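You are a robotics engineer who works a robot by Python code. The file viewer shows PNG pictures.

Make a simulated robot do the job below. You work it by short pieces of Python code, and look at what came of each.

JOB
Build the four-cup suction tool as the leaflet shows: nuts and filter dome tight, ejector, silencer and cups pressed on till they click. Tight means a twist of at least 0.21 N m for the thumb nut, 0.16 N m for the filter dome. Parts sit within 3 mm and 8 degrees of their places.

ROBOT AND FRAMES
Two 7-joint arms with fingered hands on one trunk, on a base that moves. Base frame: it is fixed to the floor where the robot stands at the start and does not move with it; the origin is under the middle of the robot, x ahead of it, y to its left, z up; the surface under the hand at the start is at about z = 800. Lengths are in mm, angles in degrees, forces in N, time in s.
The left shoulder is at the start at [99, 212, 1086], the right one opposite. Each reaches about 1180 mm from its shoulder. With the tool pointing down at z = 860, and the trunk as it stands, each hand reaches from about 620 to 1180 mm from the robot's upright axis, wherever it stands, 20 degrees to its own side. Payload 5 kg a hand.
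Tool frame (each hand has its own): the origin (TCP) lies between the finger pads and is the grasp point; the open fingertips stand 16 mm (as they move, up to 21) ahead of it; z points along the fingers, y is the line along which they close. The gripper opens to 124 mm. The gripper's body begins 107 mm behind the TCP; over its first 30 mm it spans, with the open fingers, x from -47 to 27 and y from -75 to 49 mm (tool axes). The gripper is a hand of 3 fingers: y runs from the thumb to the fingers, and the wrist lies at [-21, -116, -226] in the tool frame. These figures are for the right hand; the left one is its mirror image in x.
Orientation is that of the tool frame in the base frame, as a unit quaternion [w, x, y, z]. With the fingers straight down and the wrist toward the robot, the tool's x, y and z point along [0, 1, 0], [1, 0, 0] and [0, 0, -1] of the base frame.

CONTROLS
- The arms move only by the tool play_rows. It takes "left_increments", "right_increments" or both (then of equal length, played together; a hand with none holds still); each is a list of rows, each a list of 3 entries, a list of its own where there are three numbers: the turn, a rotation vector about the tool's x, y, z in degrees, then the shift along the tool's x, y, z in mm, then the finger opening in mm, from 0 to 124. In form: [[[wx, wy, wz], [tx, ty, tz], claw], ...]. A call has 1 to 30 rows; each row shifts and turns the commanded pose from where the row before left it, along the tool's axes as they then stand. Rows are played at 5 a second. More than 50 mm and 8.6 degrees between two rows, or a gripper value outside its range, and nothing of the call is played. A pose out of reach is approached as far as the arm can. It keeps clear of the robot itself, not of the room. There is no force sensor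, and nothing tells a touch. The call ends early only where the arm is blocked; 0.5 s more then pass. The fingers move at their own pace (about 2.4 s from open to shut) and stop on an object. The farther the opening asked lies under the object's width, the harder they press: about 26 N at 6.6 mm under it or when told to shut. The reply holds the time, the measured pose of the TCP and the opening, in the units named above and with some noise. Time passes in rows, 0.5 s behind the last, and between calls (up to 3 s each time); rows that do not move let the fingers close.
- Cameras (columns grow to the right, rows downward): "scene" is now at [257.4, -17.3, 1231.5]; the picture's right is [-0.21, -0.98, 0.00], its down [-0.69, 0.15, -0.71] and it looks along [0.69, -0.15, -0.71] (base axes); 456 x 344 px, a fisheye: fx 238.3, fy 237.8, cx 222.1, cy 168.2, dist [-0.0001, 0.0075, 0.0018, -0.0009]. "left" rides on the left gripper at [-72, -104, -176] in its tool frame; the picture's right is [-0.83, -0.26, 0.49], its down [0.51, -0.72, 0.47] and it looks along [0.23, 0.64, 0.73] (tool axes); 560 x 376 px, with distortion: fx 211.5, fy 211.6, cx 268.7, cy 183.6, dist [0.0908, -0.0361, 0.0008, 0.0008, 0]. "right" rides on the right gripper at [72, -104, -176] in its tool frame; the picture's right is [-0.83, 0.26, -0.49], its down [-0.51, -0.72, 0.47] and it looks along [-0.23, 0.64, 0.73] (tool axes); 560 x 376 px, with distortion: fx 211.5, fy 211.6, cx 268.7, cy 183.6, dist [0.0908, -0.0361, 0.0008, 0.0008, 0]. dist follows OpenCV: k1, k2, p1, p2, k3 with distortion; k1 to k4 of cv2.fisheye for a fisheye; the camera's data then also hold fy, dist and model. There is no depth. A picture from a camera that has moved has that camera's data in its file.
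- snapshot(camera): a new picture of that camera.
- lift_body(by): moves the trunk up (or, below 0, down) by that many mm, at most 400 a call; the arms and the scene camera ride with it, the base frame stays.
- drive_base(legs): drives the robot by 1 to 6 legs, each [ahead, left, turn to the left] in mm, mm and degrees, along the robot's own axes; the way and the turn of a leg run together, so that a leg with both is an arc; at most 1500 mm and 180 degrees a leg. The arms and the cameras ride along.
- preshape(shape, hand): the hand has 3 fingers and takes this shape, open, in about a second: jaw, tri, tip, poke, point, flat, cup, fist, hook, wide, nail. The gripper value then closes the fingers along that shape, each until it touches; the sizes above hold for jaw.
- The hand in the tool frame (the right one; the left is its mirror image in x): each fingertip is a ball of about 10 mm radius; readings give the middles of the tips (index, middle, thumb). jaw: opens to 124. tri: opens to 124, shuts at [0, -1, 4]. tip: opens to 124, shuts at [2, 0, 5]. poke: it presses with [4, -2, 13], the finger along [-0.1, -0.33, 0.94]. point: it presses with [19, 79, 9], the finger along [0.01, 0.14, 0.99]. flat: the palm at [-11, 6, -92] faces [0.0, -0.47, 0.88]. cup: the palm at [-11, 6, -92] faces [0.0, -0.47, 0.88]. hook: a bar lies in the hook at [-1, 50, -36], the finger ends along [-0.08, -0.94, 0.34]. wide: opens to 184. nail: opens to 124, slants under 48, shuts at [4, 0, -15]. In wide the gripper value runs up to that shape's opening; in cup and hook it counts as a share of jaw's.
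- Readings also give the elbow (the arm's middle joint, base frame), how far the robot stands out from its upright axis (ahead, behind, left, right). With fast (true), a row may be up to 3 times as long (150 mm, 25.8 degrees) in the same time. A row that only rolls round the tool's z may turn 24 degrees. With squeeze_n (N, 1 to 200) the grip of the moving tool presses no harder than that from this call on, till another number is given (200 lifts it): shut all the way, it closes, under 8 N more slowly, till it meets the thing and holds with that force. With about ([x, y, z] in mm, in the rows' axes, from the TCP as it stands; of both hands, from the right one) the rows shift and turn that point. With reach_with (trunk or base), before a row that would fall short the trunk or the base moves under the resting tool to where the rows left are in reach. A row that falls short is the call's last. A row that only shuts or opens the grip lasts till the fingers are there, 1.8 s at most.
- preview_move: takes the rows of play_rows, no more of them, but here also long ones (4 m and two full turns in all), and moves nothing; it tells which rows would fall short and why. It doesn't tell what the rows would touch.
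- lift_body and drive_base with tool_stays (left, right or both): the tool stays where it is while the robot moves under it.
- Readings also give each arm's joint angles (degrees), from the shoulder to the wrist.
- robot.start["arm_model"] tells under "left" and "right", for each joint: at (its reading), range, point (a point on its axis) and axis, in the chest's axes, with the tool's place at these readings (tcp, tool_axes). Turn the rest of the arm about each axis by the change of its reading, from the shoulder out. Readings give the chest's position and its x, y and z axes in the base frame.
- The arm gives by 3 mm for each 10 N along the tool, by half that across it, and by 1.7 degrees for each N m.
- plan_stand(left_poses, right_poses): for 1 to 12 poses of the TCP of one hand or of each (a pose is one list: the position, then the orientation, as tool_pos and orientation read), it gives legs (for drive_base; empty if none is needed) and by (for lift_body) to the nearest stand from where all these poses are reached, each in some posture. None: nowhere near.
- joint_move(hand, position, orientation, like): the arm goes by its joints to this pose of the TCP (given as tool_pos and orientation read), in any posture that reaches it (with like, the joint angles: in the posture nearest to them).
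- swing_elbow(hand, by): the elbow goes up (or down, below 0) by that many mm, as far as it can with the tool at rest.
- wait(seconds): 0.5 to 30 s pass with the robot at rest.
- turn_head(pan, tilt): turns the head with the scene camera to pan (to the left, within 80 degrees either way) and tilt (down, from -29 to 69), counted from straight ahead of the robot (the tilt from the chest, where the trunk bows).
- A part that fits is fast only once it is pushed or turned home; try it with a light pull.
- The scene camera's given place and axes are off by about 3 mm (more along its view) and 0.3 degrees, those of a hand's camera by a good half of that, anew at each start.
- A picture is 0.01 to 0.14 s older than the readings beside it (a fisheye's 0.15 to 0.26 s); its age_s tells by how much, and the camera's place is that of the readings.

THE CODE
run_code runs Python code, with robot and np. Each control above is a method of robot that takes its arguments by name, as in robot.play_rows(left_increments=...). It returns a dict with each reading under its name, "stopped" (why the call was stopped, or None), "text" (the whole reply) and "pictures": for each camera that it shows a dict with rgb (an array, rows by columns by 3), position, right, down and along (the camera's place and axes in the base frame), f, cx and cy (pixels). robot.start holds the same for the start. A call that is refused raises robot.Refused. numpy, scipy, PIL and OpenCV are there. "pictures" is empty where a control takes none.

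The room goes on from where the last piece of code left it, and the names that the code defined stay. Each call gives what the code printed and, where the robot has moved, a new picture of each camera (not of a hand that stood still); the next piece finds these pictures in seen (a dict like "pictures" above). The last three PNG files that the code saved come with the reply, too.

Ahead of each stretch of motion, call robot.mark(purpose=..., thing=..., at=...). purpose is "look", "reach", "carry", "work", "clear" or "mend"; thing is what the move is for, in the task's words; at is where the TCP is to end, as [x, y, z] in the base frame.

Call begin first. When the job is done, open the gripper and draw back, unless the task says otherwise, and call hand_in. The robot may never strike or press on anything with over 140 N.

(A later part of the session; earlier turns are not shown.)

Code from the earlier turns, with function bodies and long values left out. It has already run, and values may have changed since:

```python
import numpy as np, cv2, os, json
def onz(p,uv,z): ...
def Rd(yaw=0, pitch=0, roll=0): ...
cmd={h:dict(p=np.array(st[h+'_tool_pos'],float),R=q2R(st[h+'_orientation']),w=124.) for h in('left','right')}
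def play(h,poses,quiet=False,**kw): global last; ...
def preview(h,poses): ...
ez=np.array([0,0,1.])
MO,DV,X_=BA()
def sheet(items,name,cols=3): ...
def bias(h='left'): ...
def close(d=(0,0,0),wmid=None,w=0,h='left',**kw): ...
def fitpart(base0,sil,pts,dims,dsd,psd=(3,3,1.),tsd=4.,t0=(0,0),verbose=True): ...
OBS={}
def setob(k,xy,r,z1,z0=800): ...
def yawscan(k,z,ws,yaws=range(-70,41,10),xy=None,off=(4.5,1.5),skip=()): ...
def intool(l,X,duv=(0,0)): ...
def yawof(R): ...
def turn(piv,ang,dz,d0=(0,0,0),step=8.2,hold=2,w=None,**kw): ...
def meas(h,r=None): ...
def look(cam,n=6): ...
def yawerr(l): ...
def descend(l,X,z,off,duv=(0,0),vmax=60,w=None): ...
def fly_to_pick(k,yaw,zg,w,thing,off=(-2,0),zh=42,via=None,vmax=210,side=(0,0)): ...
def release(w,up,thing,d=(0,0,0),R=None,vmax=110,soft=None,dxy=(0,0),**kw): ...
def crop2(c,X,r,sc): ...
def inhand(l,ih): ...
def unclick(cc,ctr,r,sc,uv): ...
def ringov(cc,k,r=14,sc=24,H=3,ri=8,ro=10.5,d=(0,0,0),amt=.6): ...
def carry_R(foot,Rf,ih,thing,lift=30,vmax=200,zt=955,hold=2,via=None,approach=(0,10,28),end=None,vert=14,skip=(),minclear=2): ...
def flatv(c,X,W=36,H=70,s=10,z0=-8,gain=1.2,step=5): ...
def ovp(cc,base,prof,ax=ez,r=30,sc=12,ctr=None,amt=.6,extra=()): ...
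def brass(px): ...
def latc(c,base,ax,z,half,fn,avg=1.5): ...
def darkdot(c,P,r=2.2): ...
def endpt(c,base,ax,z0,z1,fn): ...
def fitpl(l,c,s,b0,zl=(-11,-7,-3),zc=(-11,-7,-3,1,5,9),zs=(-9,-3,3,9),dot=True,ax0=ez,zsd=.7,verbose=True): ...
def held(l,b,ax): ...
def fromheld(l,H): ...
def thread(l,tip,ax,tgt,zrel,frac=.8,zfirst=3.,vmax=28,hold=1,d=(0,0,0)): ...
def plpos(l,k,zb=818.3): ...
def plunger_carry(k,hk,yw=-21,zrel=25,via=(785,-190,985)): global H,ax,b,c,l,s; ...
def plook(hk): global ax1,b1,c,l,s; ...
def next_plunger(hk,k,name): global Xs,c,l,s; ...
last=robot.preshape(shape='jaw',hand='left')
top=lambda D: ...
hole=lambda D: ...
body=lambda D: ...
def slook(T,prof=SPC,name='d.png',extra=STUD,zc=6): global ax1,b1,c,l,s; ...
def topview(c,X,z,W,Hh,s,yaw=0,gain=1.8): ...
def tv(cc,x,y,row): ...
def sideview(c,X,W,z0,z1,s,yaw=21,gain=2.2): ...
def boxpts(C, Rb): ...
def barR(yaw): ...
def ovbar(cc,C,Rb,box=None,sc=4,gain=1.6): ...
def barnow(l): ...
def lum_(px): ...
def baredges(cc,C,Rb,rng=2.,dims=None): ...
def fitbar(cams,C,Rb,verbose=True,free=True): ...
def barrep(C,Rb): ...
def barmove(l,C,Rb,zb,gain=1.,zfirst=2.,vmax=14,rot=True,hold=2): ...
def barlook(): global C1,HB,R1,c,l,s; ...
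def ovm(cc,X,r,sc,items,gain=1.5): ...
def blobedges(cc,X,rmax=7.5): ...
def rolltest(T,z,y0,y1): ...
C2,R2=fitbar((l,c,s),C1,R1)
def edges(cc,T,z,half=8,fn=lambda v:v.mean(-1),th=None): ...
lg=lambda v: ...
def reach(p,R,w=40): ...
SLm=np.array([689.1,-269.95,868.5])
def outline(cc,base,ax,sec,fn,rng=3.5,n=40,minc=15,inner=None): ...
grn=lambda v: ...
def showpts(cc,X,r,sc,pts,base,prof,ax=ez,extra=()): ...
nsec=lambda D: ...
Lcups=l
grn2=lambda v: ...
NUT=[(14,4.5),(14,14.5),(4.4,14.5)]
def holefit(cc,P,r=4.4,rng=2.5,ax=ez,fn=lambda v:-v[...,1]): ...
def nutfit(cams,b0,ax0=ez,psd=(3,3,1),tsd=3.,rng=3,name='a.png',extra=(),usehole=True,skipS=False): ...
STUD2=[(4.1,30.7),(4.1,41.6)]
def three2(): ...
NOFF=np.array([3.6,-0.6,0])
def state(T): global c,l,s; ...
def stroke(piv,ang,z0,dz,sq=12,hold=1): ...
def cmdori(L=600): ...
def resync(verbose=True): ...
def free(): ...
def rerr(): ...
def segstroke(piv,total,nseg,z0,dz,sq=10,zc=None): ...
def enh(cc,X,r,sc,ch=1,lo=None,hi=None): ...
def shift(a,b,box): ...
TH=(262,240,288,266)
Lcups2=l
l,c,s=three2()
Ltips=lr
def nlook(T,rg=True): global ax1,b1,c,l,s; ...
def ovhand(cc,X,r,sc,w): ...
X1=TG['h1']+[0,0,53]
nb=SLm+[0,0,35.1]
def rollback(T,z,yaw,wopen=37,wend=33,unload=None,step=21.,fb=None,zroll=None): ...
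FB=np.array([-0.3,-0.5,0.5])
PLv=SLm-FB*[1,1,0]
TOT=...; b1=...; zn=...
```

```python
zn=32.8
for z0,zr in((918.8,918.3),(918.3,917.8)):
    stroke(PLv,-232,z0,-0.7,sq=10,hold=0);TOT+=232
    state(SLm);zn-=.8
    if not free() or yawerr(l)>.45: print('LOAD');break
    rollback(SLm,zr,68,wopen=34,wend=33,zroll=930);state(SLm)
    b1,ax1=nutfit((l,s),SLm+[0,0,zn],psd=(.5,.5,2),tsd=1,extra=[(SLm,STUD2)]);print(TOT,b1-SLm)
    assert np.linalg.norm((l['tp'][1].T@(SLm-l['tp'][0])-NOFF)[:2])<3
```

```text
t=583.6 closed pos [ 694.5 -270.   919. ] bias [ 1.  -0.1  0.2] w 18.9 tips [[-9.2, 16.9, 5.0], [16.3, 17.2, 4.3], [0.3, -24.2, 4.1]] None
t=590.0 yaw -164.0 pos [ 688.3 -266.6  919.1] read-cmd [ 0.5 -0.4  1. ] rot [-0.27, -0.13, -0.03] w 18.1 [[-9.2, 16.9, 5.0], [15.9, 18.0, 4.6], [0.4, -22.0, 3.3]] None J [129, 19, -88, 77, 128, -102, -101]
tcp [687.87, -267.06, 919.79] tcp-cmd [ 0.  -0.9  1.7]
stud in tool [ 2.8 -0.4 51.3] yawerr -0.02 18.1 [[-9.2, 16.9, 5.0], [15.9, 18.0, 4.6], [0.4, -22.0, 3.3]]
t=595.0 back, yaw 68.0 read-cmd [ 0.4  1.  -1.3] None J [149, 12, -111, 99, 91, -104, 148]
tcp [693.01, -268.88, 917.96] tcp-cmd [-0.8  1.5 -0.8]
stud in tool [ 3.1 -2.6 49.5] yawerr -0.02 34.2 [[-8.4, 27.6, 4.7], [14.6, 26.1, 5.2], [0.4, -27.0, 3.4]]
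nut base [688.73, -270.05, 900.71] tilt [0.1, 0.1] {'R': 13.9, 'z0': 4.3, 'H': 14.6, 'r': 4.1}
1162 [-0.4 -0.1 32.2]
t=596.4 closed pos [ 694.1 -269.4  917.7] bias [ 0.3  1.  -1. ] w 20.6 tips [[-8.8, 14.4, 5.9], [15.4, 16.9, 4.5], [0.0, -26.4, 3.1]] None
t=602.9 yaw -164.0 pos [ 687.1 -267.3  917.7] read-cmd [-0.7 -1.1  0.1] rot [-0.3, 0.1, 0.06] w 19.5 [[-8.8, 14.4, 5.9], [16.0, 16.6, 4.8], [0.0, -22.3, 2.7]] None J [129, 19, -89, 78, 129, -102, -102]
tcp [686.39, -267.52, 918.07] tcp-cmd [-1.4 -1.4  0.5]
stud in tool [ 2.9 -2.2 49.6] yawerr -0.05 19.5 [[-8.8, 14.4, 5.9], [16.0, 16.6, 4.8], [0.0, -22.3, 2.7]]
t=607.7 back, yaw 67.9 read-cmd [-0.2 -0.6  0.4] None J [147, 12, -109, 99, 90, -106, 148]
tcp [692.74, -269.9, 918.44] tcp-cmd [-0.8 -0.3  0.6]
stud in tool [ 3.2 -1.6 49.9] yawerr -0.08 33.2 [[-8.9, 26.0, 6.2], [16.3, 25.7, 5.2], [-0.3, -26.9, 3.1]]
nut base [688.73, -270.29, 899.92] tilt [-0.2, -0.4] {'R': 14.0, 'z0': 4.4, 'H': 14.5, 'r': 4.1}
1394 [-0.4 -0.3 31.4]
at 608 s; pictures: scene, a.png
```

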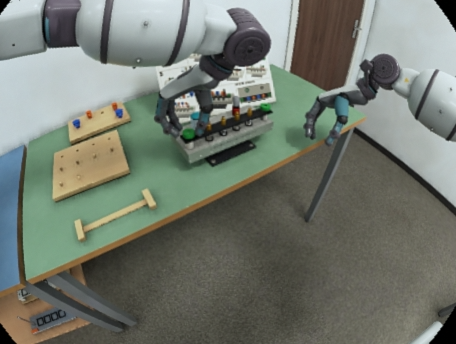

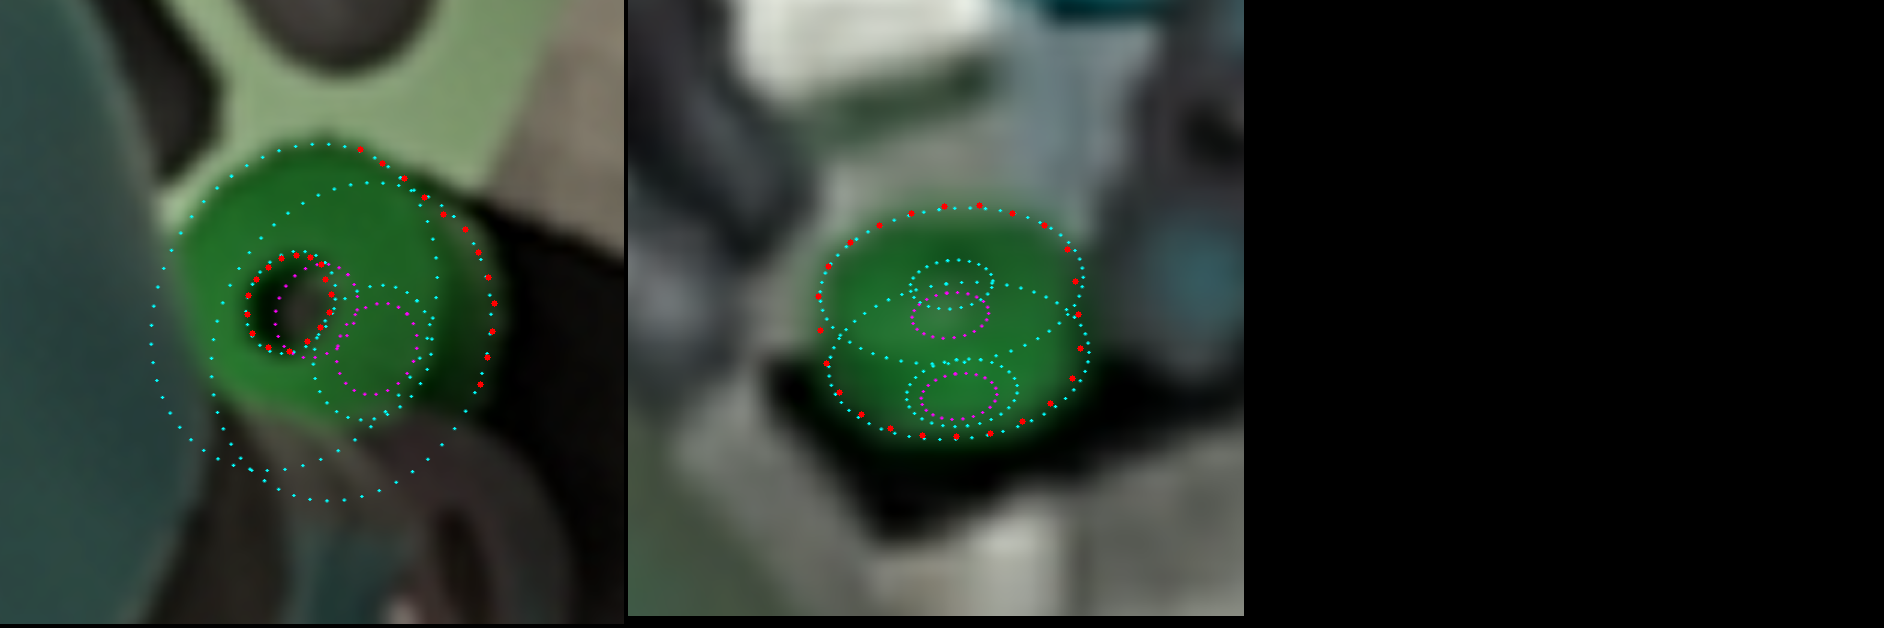

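```python
close(squeeze_n=18)
state(SLm);lg0=l
d=np.r_[PLv[:2],917.8]-cmd['left']['R']@NOFF-cmd['left']['p'];print(d)
for ang in(-65,-49,-24,-24,-24):
    turn(PLv,ang,-0.04,d0=d,hold=0);d=d*0;TOT-=ang
    state(SLm);sh=shift(lg0,l,TH);print(TOT,'thumb shift px',sh)
    if last['left_fingertips'][2][0]<-2.8 or yawerr(l)>.42: print('LOAD');break
nb=SLm+[0,0,30.7];sheet([ovp(l,nb,NUT,r=40,sc=8),ovhand(c,X1,45,7,19),ovhand(s,X1,35,9,19)],'a.png',3)
```

```text
t=609.0 closed pos [ 693.7 -269.6  918.7] bias [0.2 0.1 0.9] w 20.6 tips [[-8.9, 15.9, 4.4], [15.6, 17.2, 5.0], [-0.3, -26.9, 3.1]] None
tcp [693.1, -268.93, 918.4] tcp-cmd [-0.4  0.7  0.6]
stud in tool [ 3.3 -2.6 49.9] yawerr -0.11 20.6 [[-8.9, 15.9, 4.4], [15.6, 17.2, 5.0], [-0.3, -26.9, 3.1]]
[-0.5 -0.6 -0. ]
t=611.3 yaw 3.0 pos [ 690.  -273.4  917.7] read-cmd [-0.2 -0.4 -0. ] rot [-0.08, 0.01, -0.08] w 17.8 [[-10.4, 14.7, 3.9], [16.6, 14.9, 5.0], [-1.2, -23.6, 2.7]] None J [149, 27, -109, 116, 67, -75, 97]
tcp [689.92, -272.63, 918.26] tcp-cmd [-0.3  0.4  0.5]
stud in tool [ 2.8 -0.7 49.8] yawerr -0.04 17.8 [[-10.4, 14.7, 3.9], [16.6, 14.9, 5.0], [-1.2, -23.6, 2.7]]
1459 thumb shift px (-0.25, -5.0, 0.61)
t=613.2 yaw -46.0 pos [ 687.5 -273.   917.6] read-cmd [ 0.3 -0.6 -0.1] rot [0.02, 0.05, 0.31] w 17.3 [[-10.4, 14.7, 3.9], [15.9, 15.6, 4.7], [-1.2, -23.6, 2.7]] None J [147, 36, -108, 114, 81, -47, 38]
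tcp [687.64, -272.72, 917.63] tcp-cmd [ 0.4 -0.3 -0.1]
stud in tool [ 3.  -1.  49.1] yawerr 0.26 17.3 [[-10.4, 14.7, 3.9], [15.9, 15.6, 4.7], [-1.2, -23.6, 2.7]]
1508 thumb shift px (-0.375, -5.0, 0.42)
t=614.6 yaw -70.0 pos [ 686.5 -272.3  918.9] read-cmd [ 0.3 -1.   1.2] rot [-0.19, -0.11, 0.4] w 16.9 [[-8.9, 15.8, 5.4], [16.0, 15.1, 4.2], [-2.7, -23.0, 3.0]] None J [141, 37, -103, 108, 102, -46, -3]
tcp [686.74, -271.87, 919.06] tcp-cmd [ 0.5 -0.6  1.4]
stud in tool [ 2.9 -1.2 50.6] yawerr 0.39 16.9 [[-8.9, 15.8, 5.4], [16.0, 15.1, 4.2], [-2.7, -23.0, 3.0]]
1532 thumb shift px (1.0, -5.0, 0.39)
t=615.8 yaw -94.0 pos [ 686.2 -271.4  918.4] read-cmd [ 0.4 -1.6  0.8] rot [-0.57, 0.05, 0.45] w 16.9 [[-7.8, 16.2, 5.3], [15.3, 16.0, 5.2], [-2.8, -22.2, 3.6]] None J [133, 35, -95, 99, 118, -57, -37]
tcp [686.87, -271.76, 918.34] tcp-cmd [ 1.1 -2.   0.7]
stud in tool [ 2.2 -2.5 49.8] yawerr 0.45 16.9 [[-7.8, 16.2, 5.3], [15.3, 16.0, 5.2], [-2.8, -22.2, 3.6]]
1556 thumb shift px (1.0, -5.0, 0.42)
LOAD
at 616 s; pictures: scene, left, a.png
```

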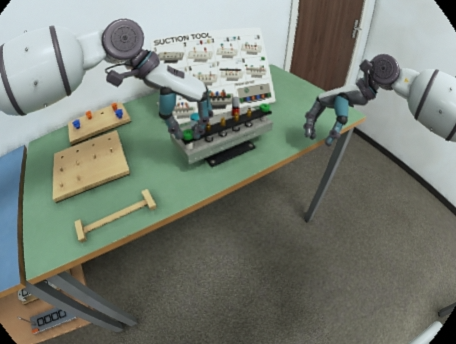

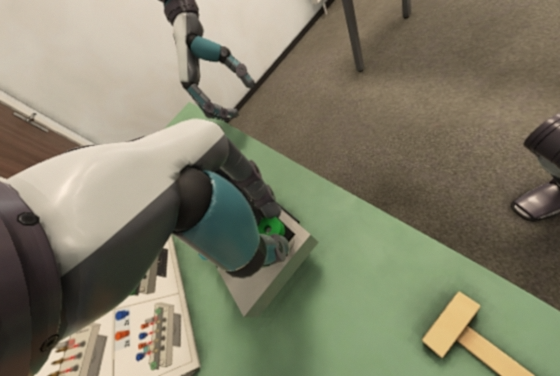

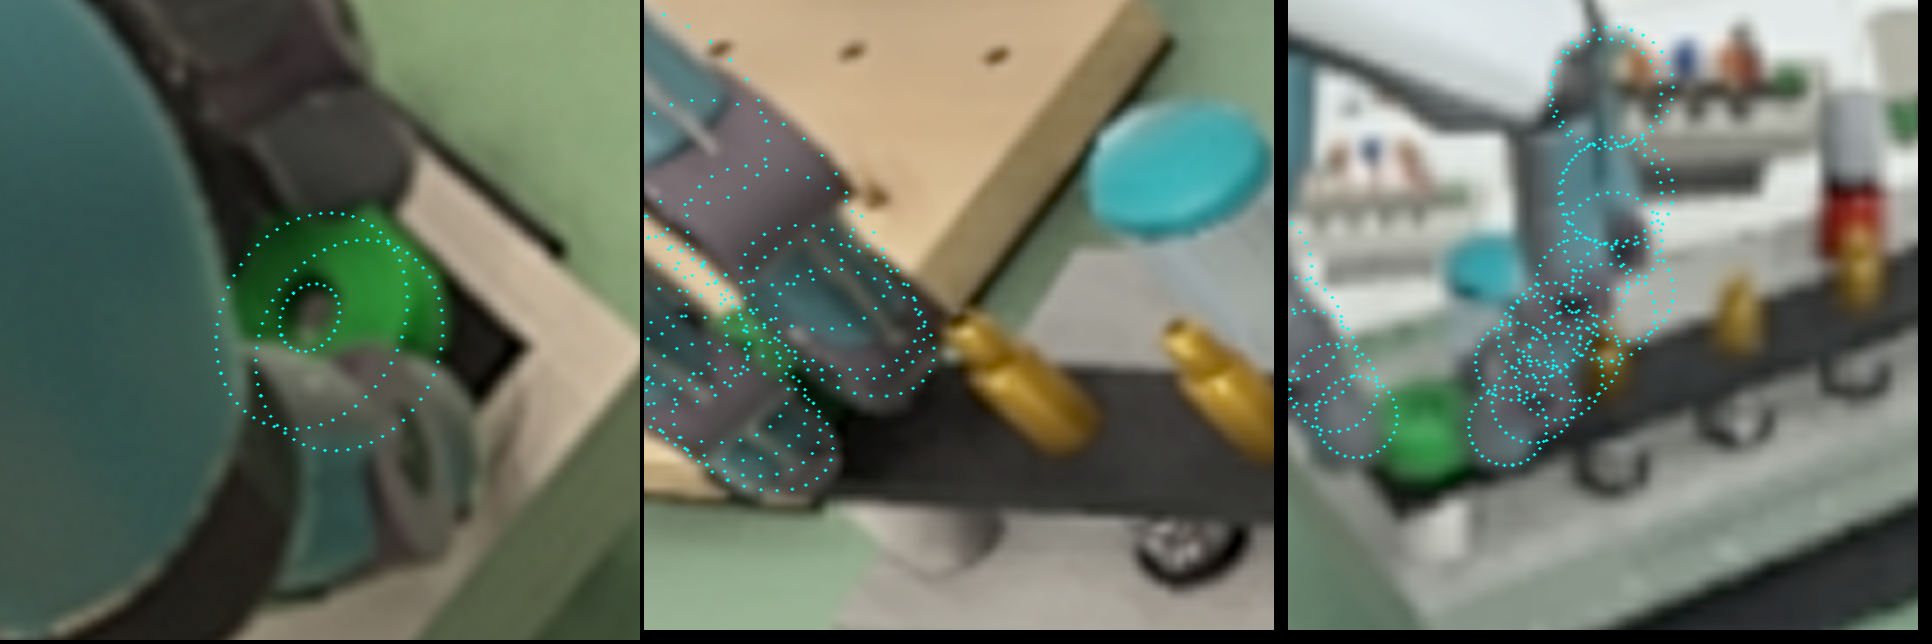

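```python
for ang in(-16,-14,-12):
    lp=l
    turn(PLv,ang,0,hold=0);TOT-=ang
    state(SLm);sh=shift(lp,l,TH);print(TOT,'thumb shift px',sh)
    if last['left_fingertips'][2][0]<-5 or yawerr(l)>.75: print('TIGHT');break
nb=SLm+[0,0,30.7];sheet([ovp(l,nb,NUT,r=40,sc=8),ovhand(c,X1,45,7,19),ovhand(s,X1,35,9,19)],'a.png',3)
```

```text
t=616.8 yaw -110.0 pos [ 686.3 -271.   917.8] read-cmd [ 0.5 -2.2  0.2] rot [-0.13, -0.06, 0.67] w 17.5 [[-8.1, 16.8, 5.0], [15.3, 16.0, 5.2], [-2.8, -22.2, 3.6]] None J [131, 32, -92, 94, 124, -67, -54]
tcp [686.44, -270.64, 917.84] tcp-cmd [ 0.6 -1.9  0.2]
stud in tool [ 2.3 -1.7 49.3] yawerr 0.71 17.5 [[-8.1, 16.8, 5.0], [15.3, 16.0, 5.2], [-2.8, -22.2, 3.6]]
1572 thumb shift px (0.125, -0.125, 0.98)
t=617.9 yaw -124.0 pos [ 685.4 -269.4  918.8] read-cmd [-0.7 -1.4  1.2] rot [-0.29, -0.11, 0.76] w 17.4 [[-8.1, 16.8, 5.0], [16.0, 15.1, 5.1], [-3.3, -21.9, 3.5]] None J [130, 29, -90, 89, 128, -76, -68]
tcp [685.49, -269.53, 918.4] tcp-cmd [-0.6 -1.6  0.8]
stud in tool [ 3.1 -1.8 49.9] yawerr 0.7 17.4 [[-8.1, 16.8, 5.0], [16.0, 15.1, 5.1], [-3.3, -21.9, 3.5]]
1586 thumb shift px (0.25, -0.25, 0.99)
t=618.8 yaw -136.0 pos [ 684.8 -267.   918.2] read-cmd [-1.7  0.3  0.6] rot [-0.56, -0.09, 0.98] w 17.1 [[-7.7, 15.3, 4.3], [17.0, 15.8, 5.1], [-4.0, -20.8, 2.3]] None J [129, 26, -88, 85, 129, -84, -78]
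tcp [684.65, -267.68, 917.85] tcp-cmd [-1.8 -0.4  0.2]
stud in tool [ 4.4 -1.9 49.4] yawerr 0.91 17.1 [[-7.7, 15.3, 4.3], [17.0, 15.8, 5.1], [-4.0, -20.8, 2.3]]
1598 thumb shift px (0.875, -1.625, 0.99)
TIGHT
at 619 s; pictures: scene, left, a.png
```

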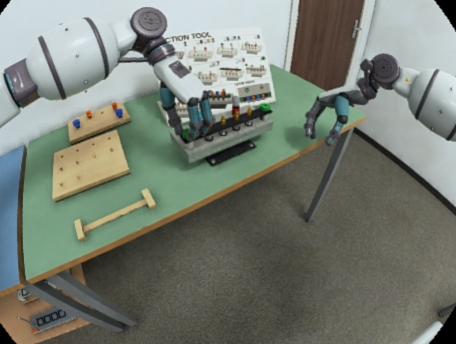

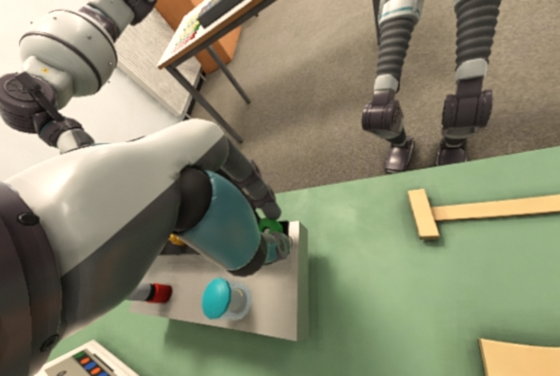

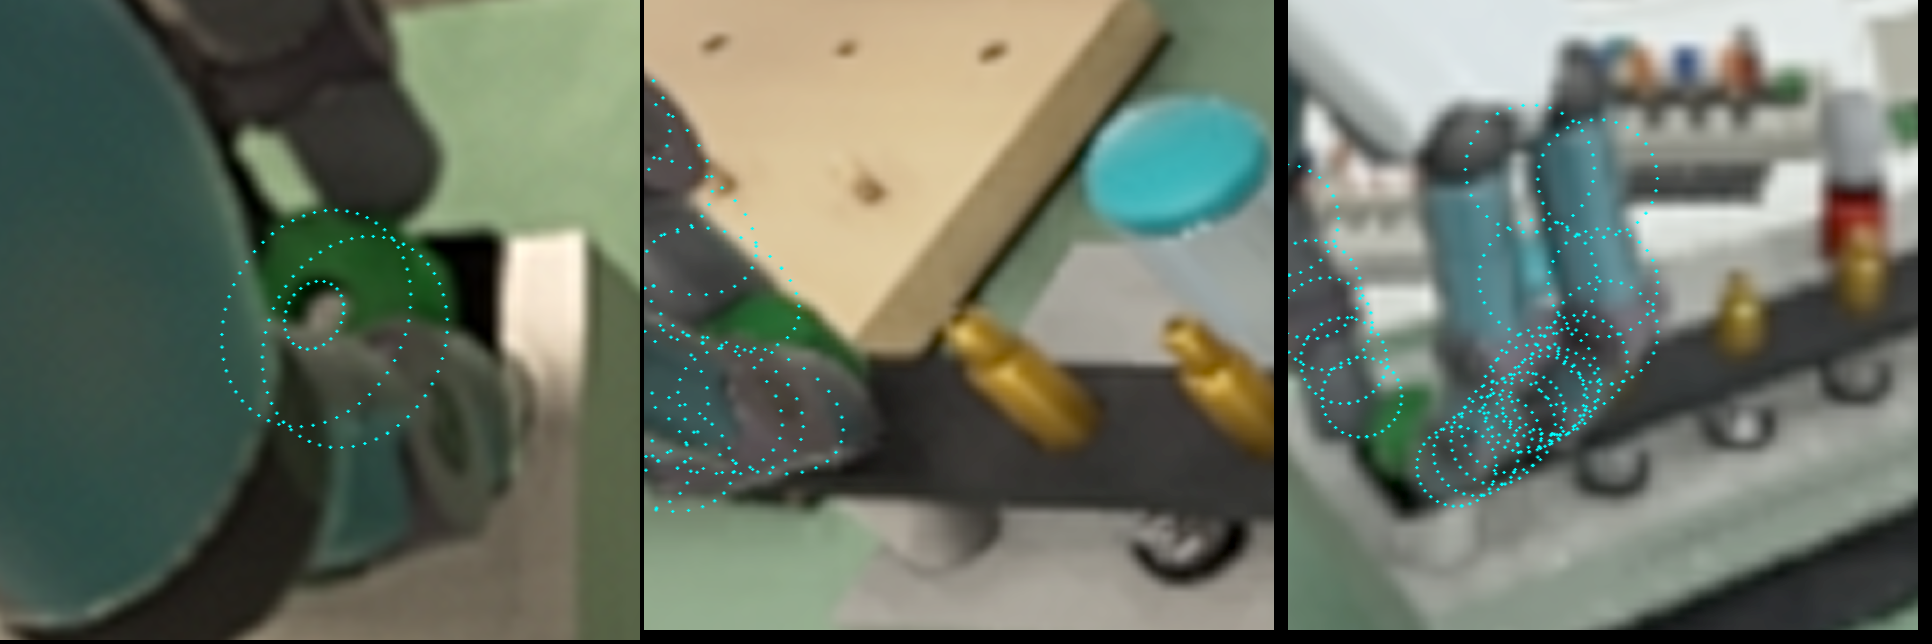

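```python
release(35,36,'green thumb nut',soft=[24],dxy=(3,12),R=Rd(-122))
setob('nL',SLm,15,914)
for k in('sL','sR','spL','spR'): OBS.pop(k,None)
l,c,s=three2()
sheet([ovbar(c,C2,R2,sc=6)],'b.png',1)
ims=[]
for cc,k in((Lcups,'orL'),(Lcups,'blL'),(Lcups2,'blL'),(Lcups,'blR'),(Lcups,'orR'),(s,'blR')):
    ims.append(flatv(cc,np.r_[X_[k][:2],818],W=44,H=48,s=12,z0=-8))
sheet(ims,'a.png',3)
```

```text
released t 621.9 [ 689.2 -254.9  954.8] 36.6 None
tcp [690.33, -255.21, 954.63] tcp-cmd [ 0.5 -0.8  0.7]
at 622 s; pictures: scene, left, b.png, a.png
```

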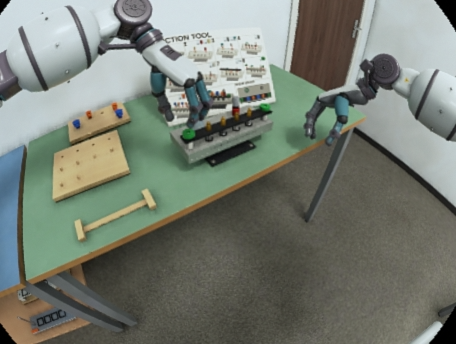

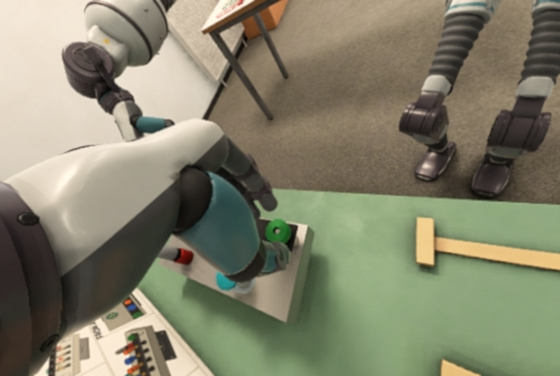

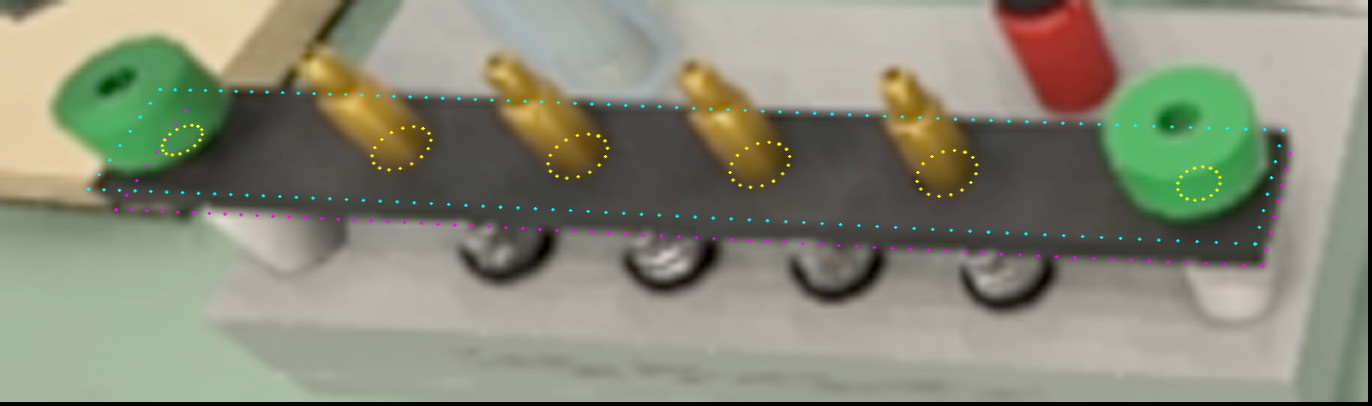

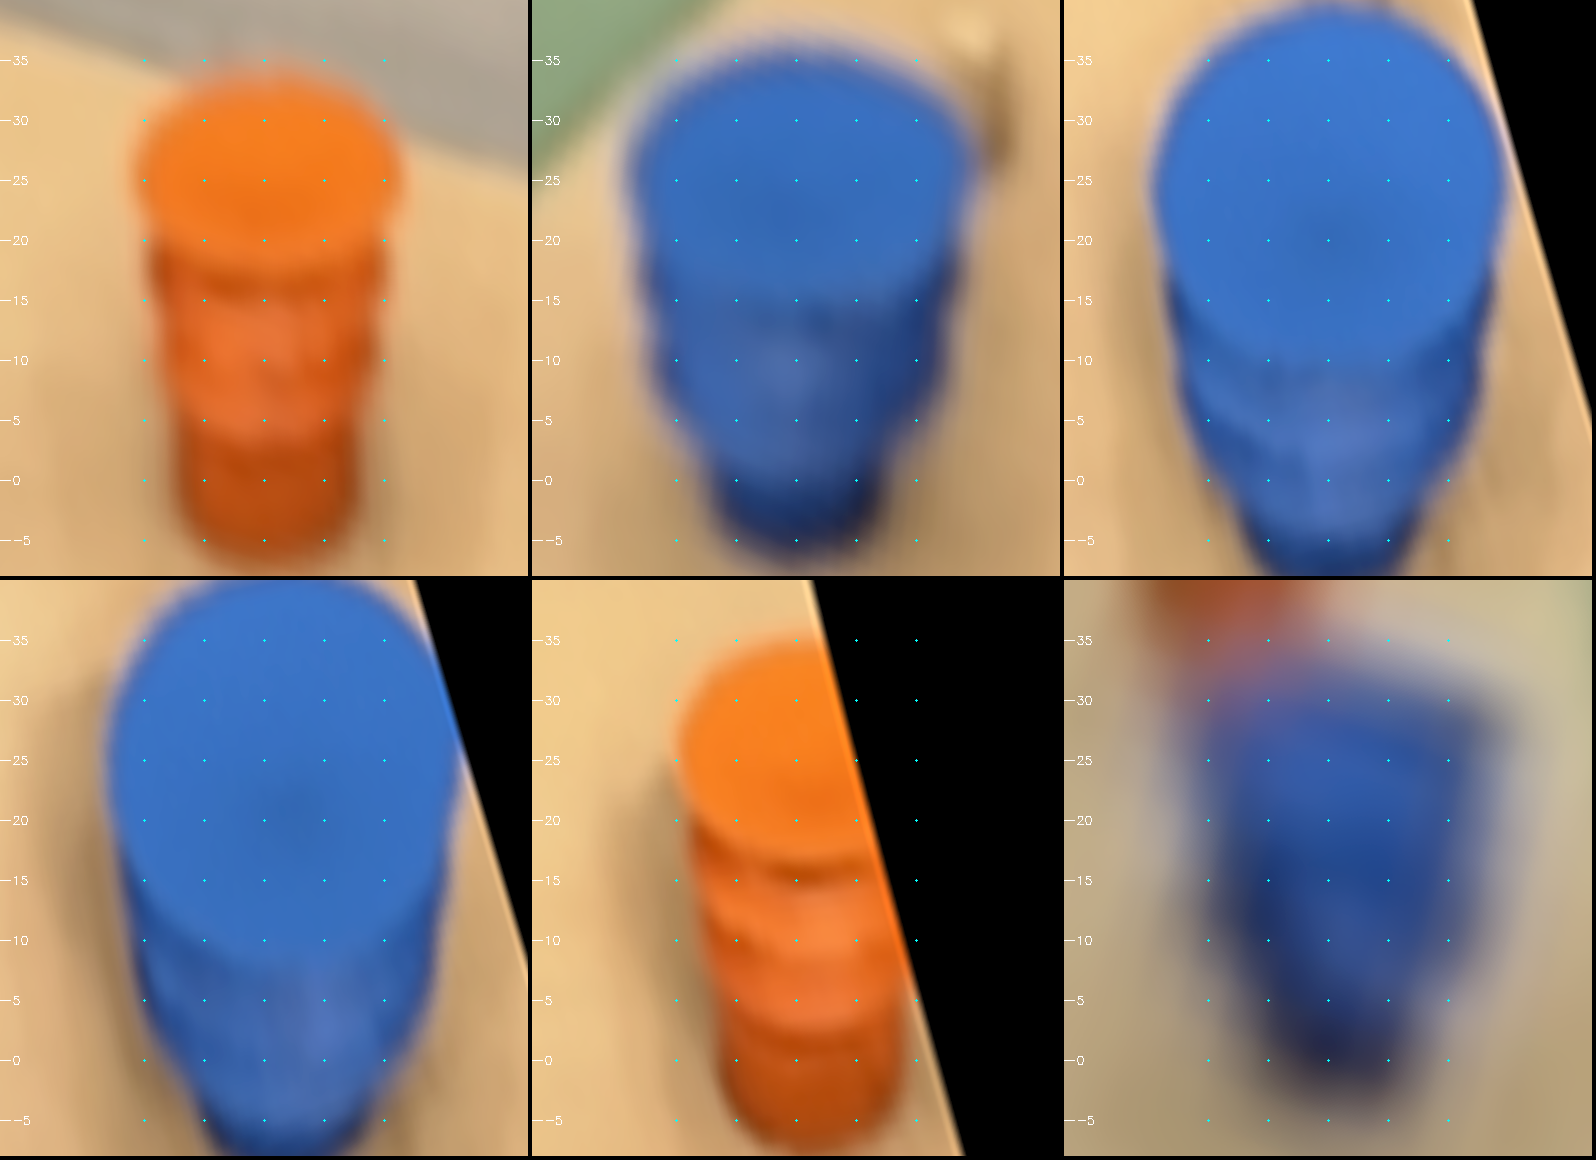

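```python
blu=lambda v:v[...,2]-v[...,0]
org=lambda v:(v[...,0]-v[...,1])-.3*v[...,2]
CD={'bl':dict(R=14.8,H=26.,r2=13.2,z2=18.,r1=12.3,z1=10.,rh=7.4),'or':dict(R=11.2,H=26.,r2=10.,z2=18.,r1=9.,z1=11.,rh=7.4)}
csec=lambda D:[(D['rh'],0),(D['r1'],D['z1']),(D['r2'],D['z2']),(D['R'],D['H'])]
CF={'bl':blu,'or':org}
s0=s
ims=[];CB={}
for k,cams in(('blL',(Lcups,Lcups2,Ltips,s0)),('blR',(Lcups,Ltips,s0)),('orL',(Lcups,Ltips,s0)),('orR',(Lcups,Ltips,s0))):
    b=np.r_[X_[k][:2],818.];D=CD[k[:2]]
    for it in range(2):
        sil=[]
        for cc in cams:
            p=outline(cc,b,ez,csec(D),CF[k[:2]],rng=3.5 if cc['cam']=='left' and cc is not Ltips else 2.2,n=36 if cc is not Ltips and cc['cam']=='left' else 14,minc=40)
            p=p[p[:,0]<556] if len(p) else p
            if len(p): sil.append((cc,csec,p))
        b,ax,D2=fitpart(b,sil,[],CD[k[:2]],dict(R=.5,H=1.5,r2=.3,z2=.5,r1=.3,z1=.5,rh=.3),psd=(4,4,1.),tsd=.2,verbose=False)
    print(k,b,{a:round(float(v),1) for a,v in D2.items()});CB[k]=b
    ims+=[showpts(cc,b+[0,0,13],32 if cc is not Ltips and cc['cam']=='left' else 12,7 if cc is not Ltips and cc['cam']=='left' else 18,p,b,csec(D2)) for cc,_,p in sil]
sheet(ims[:12],'a.png',4)
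for k in CB: X_[k]=CB[k]+[0,0,26];setob(k,CB[k],CD[k[:2]]['R'],CB[k][2]+26.5)
for k in CB: yawscan(k,843,(44,25) if k[0]=='b' else (36,18),yaws=range(-60,61,10),off=(3.6,0))
```

```text
blL [958.7 121.9 817.8] {'R': 14.6, 'H': 26.0, 'r2': 13.2, 'z2': 18.0, 'r1': 12.3, 'z1': 10.2, 'rh': 7.5}
blR [973.5 -42.9 818.4] {'R': 14.8, 'H': 25.9, 'r2': 13.2, 'z2': 18.0, 'r1': 12.3, 'z1': 10.1, 'rh': 7.5}
orL [1012.5   86.1  816.9] {'R': 11.0, 'H': 26.7, 'r2': 9.8, 'z2': 18.1, 'r1': 8.8, 'z1': 11.1, 'rh': 7.3}
orR [1035.1  -15.3  817.3] {'R': 11.1, 'H': 26.6, 'r2': 9.9, 'z2': 18.0, 'r1': 9.0, 'z1': 11.0, 'rh': 7.4}
blL [(-60, 1.7, 'orL'), (-50, -0.5, 'orL'), (-40, 0.6, 'orL'), (-30, 1.4, 'orL'), (-20, -0.5, 'orL'), (-10, 0.9, 'orL'), (0, -0.9, 'pg_sil'), (10, -2.4, 'pg_sil'), (20, -1.5, 'pg_sil'), (30, 2.1, 'pg_sil'), (40, -0.6, 'pg_sil'), (50, -2.4, 'pg_sil'), (60, -1.7, 'pg_sil')]
blR [(-60, 36.0, 'orR'), (-50, 31.9, 'orR'), (-40, 27.0, 'orR'), (-30, 21.0, 'orR'), (-20, 14.0, 'orR'), (-10, 7.5, 'orR'), (0, 2.7, 'orR'), (10, 1.1, 'orR'), (20, 3.1, 'orR'), (30, 2.5, 'orR'), (40, 1.2, 'orR'), (50, 3.4, 'orR'), (60, 8.7, 'orR')]
orL [(-60, 10.4, 'blL'), (-50, 7.6, 'blL'), (-40, 6.5, 'blL'), (-30, 7.4, 'blL'), (-20, 10.0, 'blL'), (-10, 13.2, 'wall'), (0, 10.6, 'wall'), (10, 9.7, 'wall'), (20, 10.7, 'wall'), (30, 9.8, 'wall'), (40, 10.3, 'wall'), (50, 12.6, 'wall'), (60, 16.6, 'wall')]
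orR [(-60, 36.2, 'blR'), (-50, 35.7, 'blR'), (-40, 31.5, 'blR'), (-30, 25.9, 'blR'), (-20, 20.6, 'blR'), (-10, 15.7, 'blR'), (0, 11.7, 'blR'), (10, 9.3, 'blR'), (20, 8.7, 'blR'), (30, 10.0, 'blR'), (40, 13.0, 'blR'), (50, 17.3, 'blR'), (60, 22.5, 'blR')]
at 622 s; pictures: a.png
```

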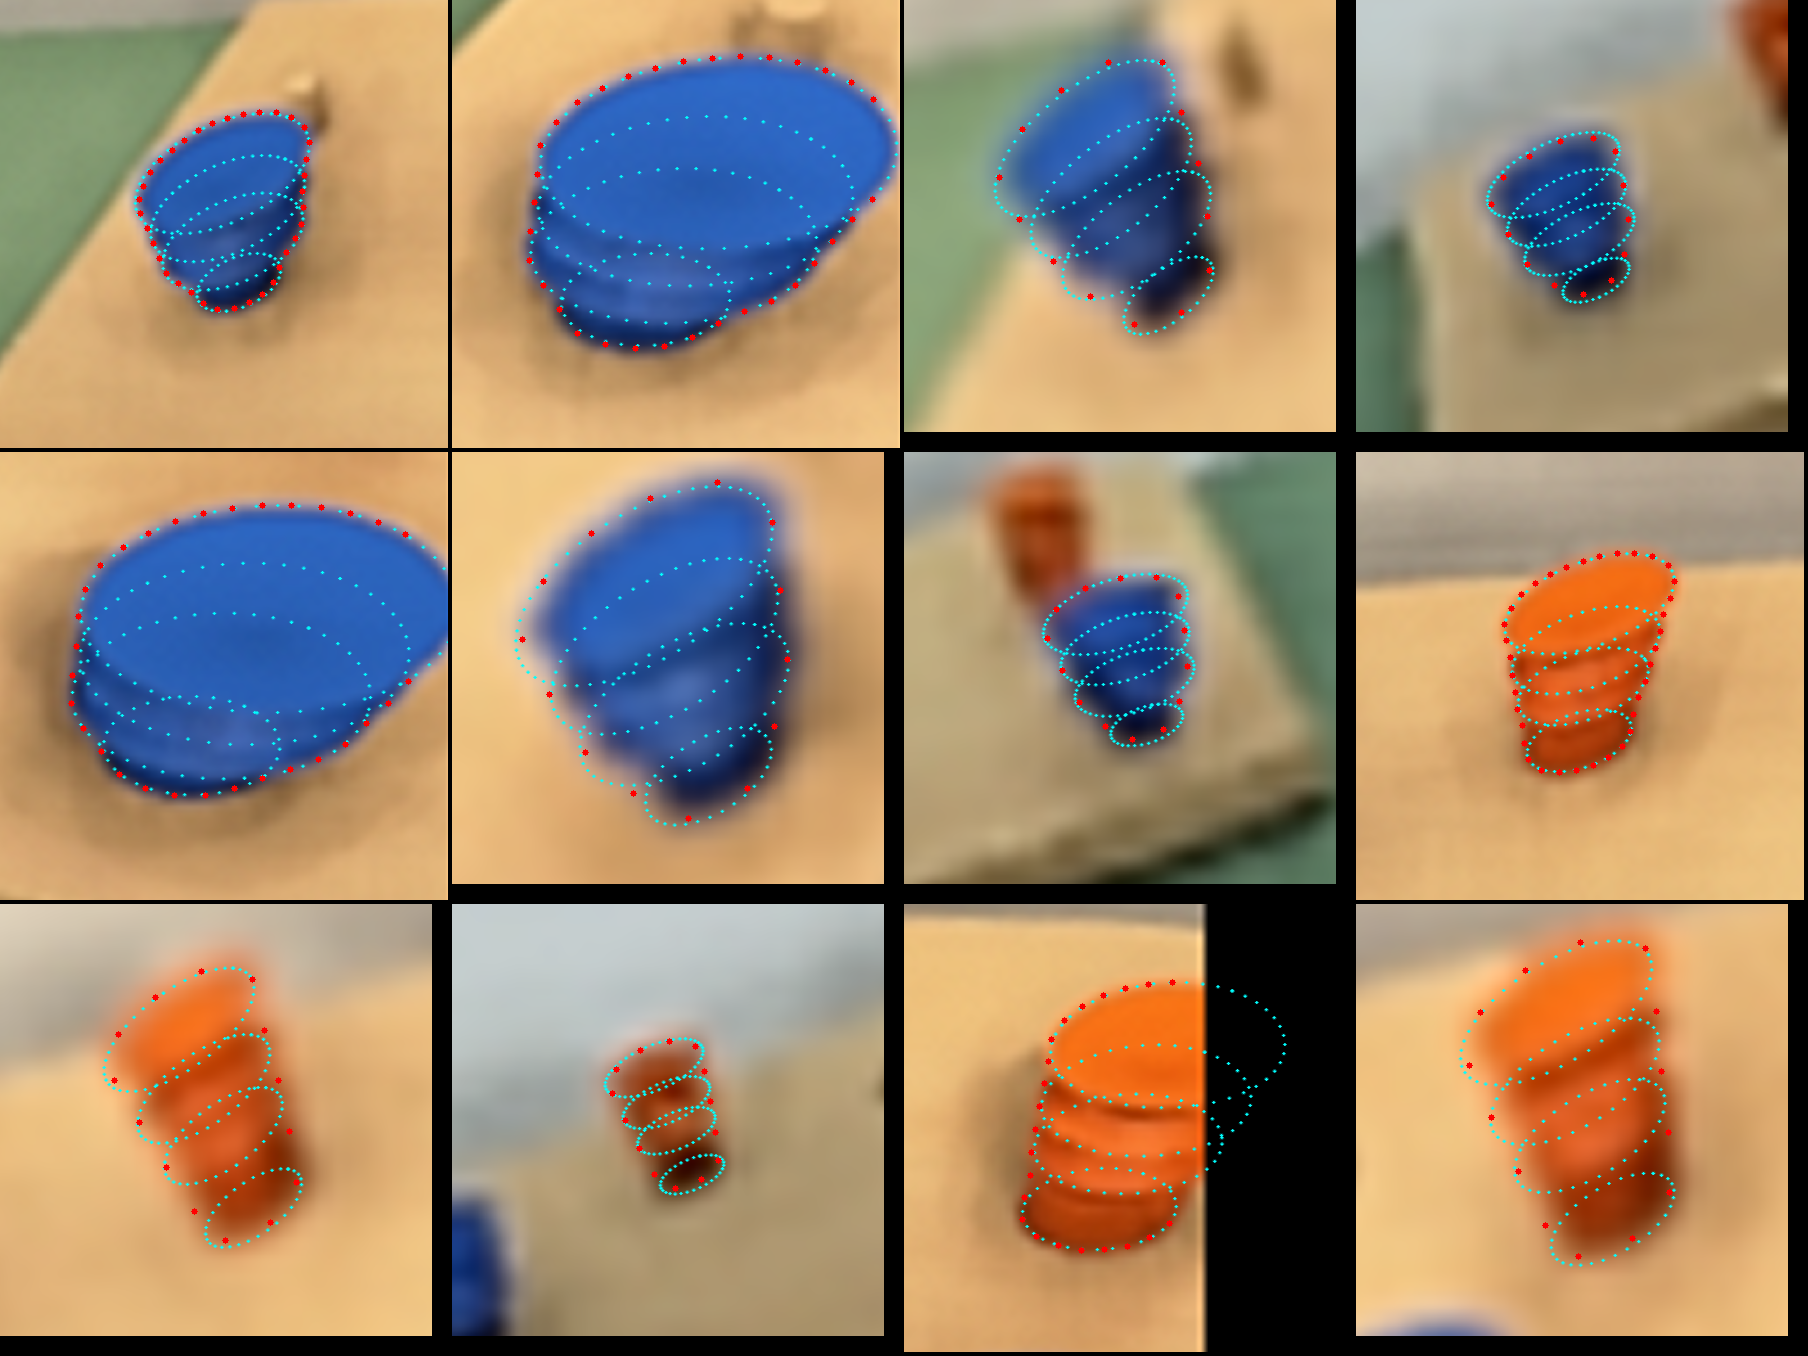

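```python
print('leaflet BL',onz(s0,np.array([167.,125]),800),'TL ray at z1000',onz(s0,np.array([153.,39]),1000))
def cupfit(cams,b0,ax0,kind,psd=(3,3,1),tsd=3.,rng=3,name='a.png',extra=(),filt=None,verbose=True,minc=40):
    D=CD[kind];b,ax=np.array(b0,float),ax0;t0=np.degrees(ax0[:2])
    for it in range(2):
        sil=[];ims=[]
        for cc in cams:
            sc=cc['cam']=='scene'
            p=outline(cc,b,ax,csec(D),CF[kind],minc=minc,rng=2.2 if sc else rng,n=18 if sc else 40)
            if filt and len(p): p=filt(cc,p)
            if len(p): sil.append((cc,csec,p))
            ims.append((cc,p))
        b,ax,D2=fitpart(b0,sil,[],D,dict(R=.25,H=.3,r2=.2,z2=.3,r1=.2,z1=.3,rh=.2),psd=psd,tsd=tsd,t0=t0,verbose=False)
    sheet([showpts(cc,b+ax*13,*((16,19) if cc['cam']=='scene' else (31,10)),p,b,csec(D),ax,extra=extra) for cc,p in ims],name,3)
    if verbose: print('cup base',np.round(b,2).tolist(),'tilt',np.round(np.degrees(ax[:2]),1).tolist(),'R',round(D2['R'],1),'n',[len(p) for _,p in ims])
    return b,ax
fly_to_pick('blR',-24,843.3,44,'blue cup',off=(3.6,0),zh=44,via=(800,-125,950))
l=look('left');s=look('scene',12)
Cb,_=cupfit((l,s),CB['blR'],ez,'bl',psd=(3,3,.5),tsd=.3)
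print('in tool',intool(l,Cb+[0,0,26]))
```

```text
leaflet BL [ 900.9 -210.3  800. ] TL ray at z1000 [1302.6 -175.4 1000. ]
path clearance (24.2, 'nL', [709.0, -232.0, 953.0])
t=625.6 rows 18 pos [974.9 -46.9 886.6] read-cmd [ 1.8 -0.2 -0.4] rot [0.03, 0.16, -0.08] w 43.7 None J [138, 34, -108, 69, 97, -46, 10]
cup base [974.15, -43.05, 818.71] tilt [0.0, 0.0] R 14.7 n [32, 18]
in tool [ 2.6 -1.7 41.7]
at 626 s; pictures: scene, left, a.png
```

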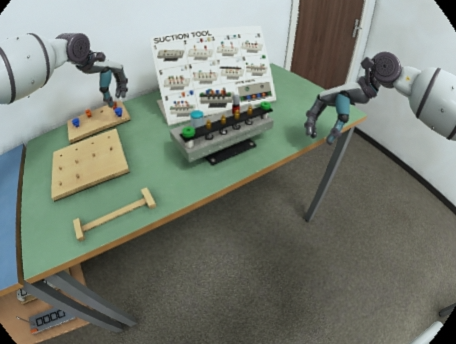

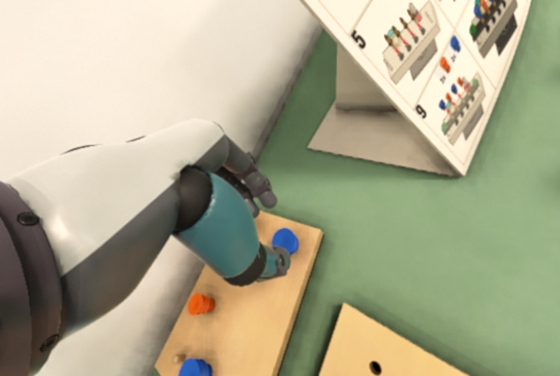

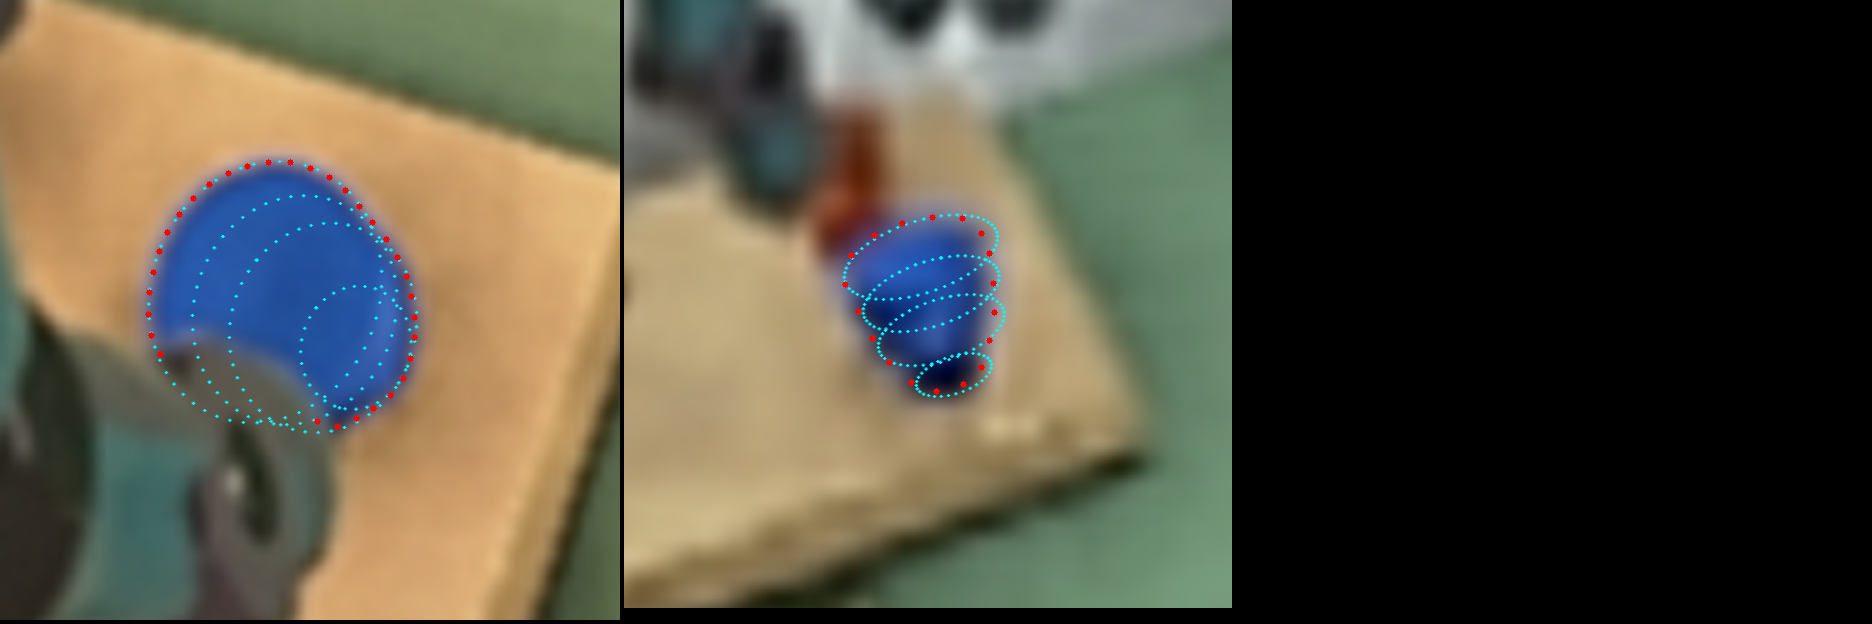

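```python
Cb[2]=818.4
descend(l,Cb+[0,0,26],843.6,(3.5,0.2),w=38)
l=look('left');s=look('scene',12)
lf=lambda cc,p:p[(p[:,0]>259)&(p[:,1]<238+(p[:,0]-281)*1.)] if cc['cam']=='left' else p
b1,_=cupfit((l,s),Cb,ez,'bl',psd=(3,3,.5),tsd=.3)
print(l['tp'][0],l['tp'][0]-cmd['left']['p'],'in tool',intool(l,b1+[0,0,26]),last['left_fingertips'])
```

```text
part in tool [ 2.6 -1.7 42. ] shift [-2.1 -0.   0. ] -42.8
t=627.3 rows 7 pos [971.4 -48.4 843.5] read-cmd [ 0.4 -1.7 -0.6] rot [0.1, 0.06, -0.24] w 36.1 None J [135, 35, -109, 70, 95, -43, 11]
cup base [975.16, -43.23, 818.56] tilt [0.1, -0.1] R 14.2 n [28, 16]
[971.6 -47.1 844. ] [ 0.6 -0.4 -0.2] in tool [ 5.   1.7 -0.6] [[-8.5, 28.3, 5.1], [15.6, 28.8, 5.2], [0.3, -30.6, 4.1]]
at 627 s; pictures: scene, left, a.png
```

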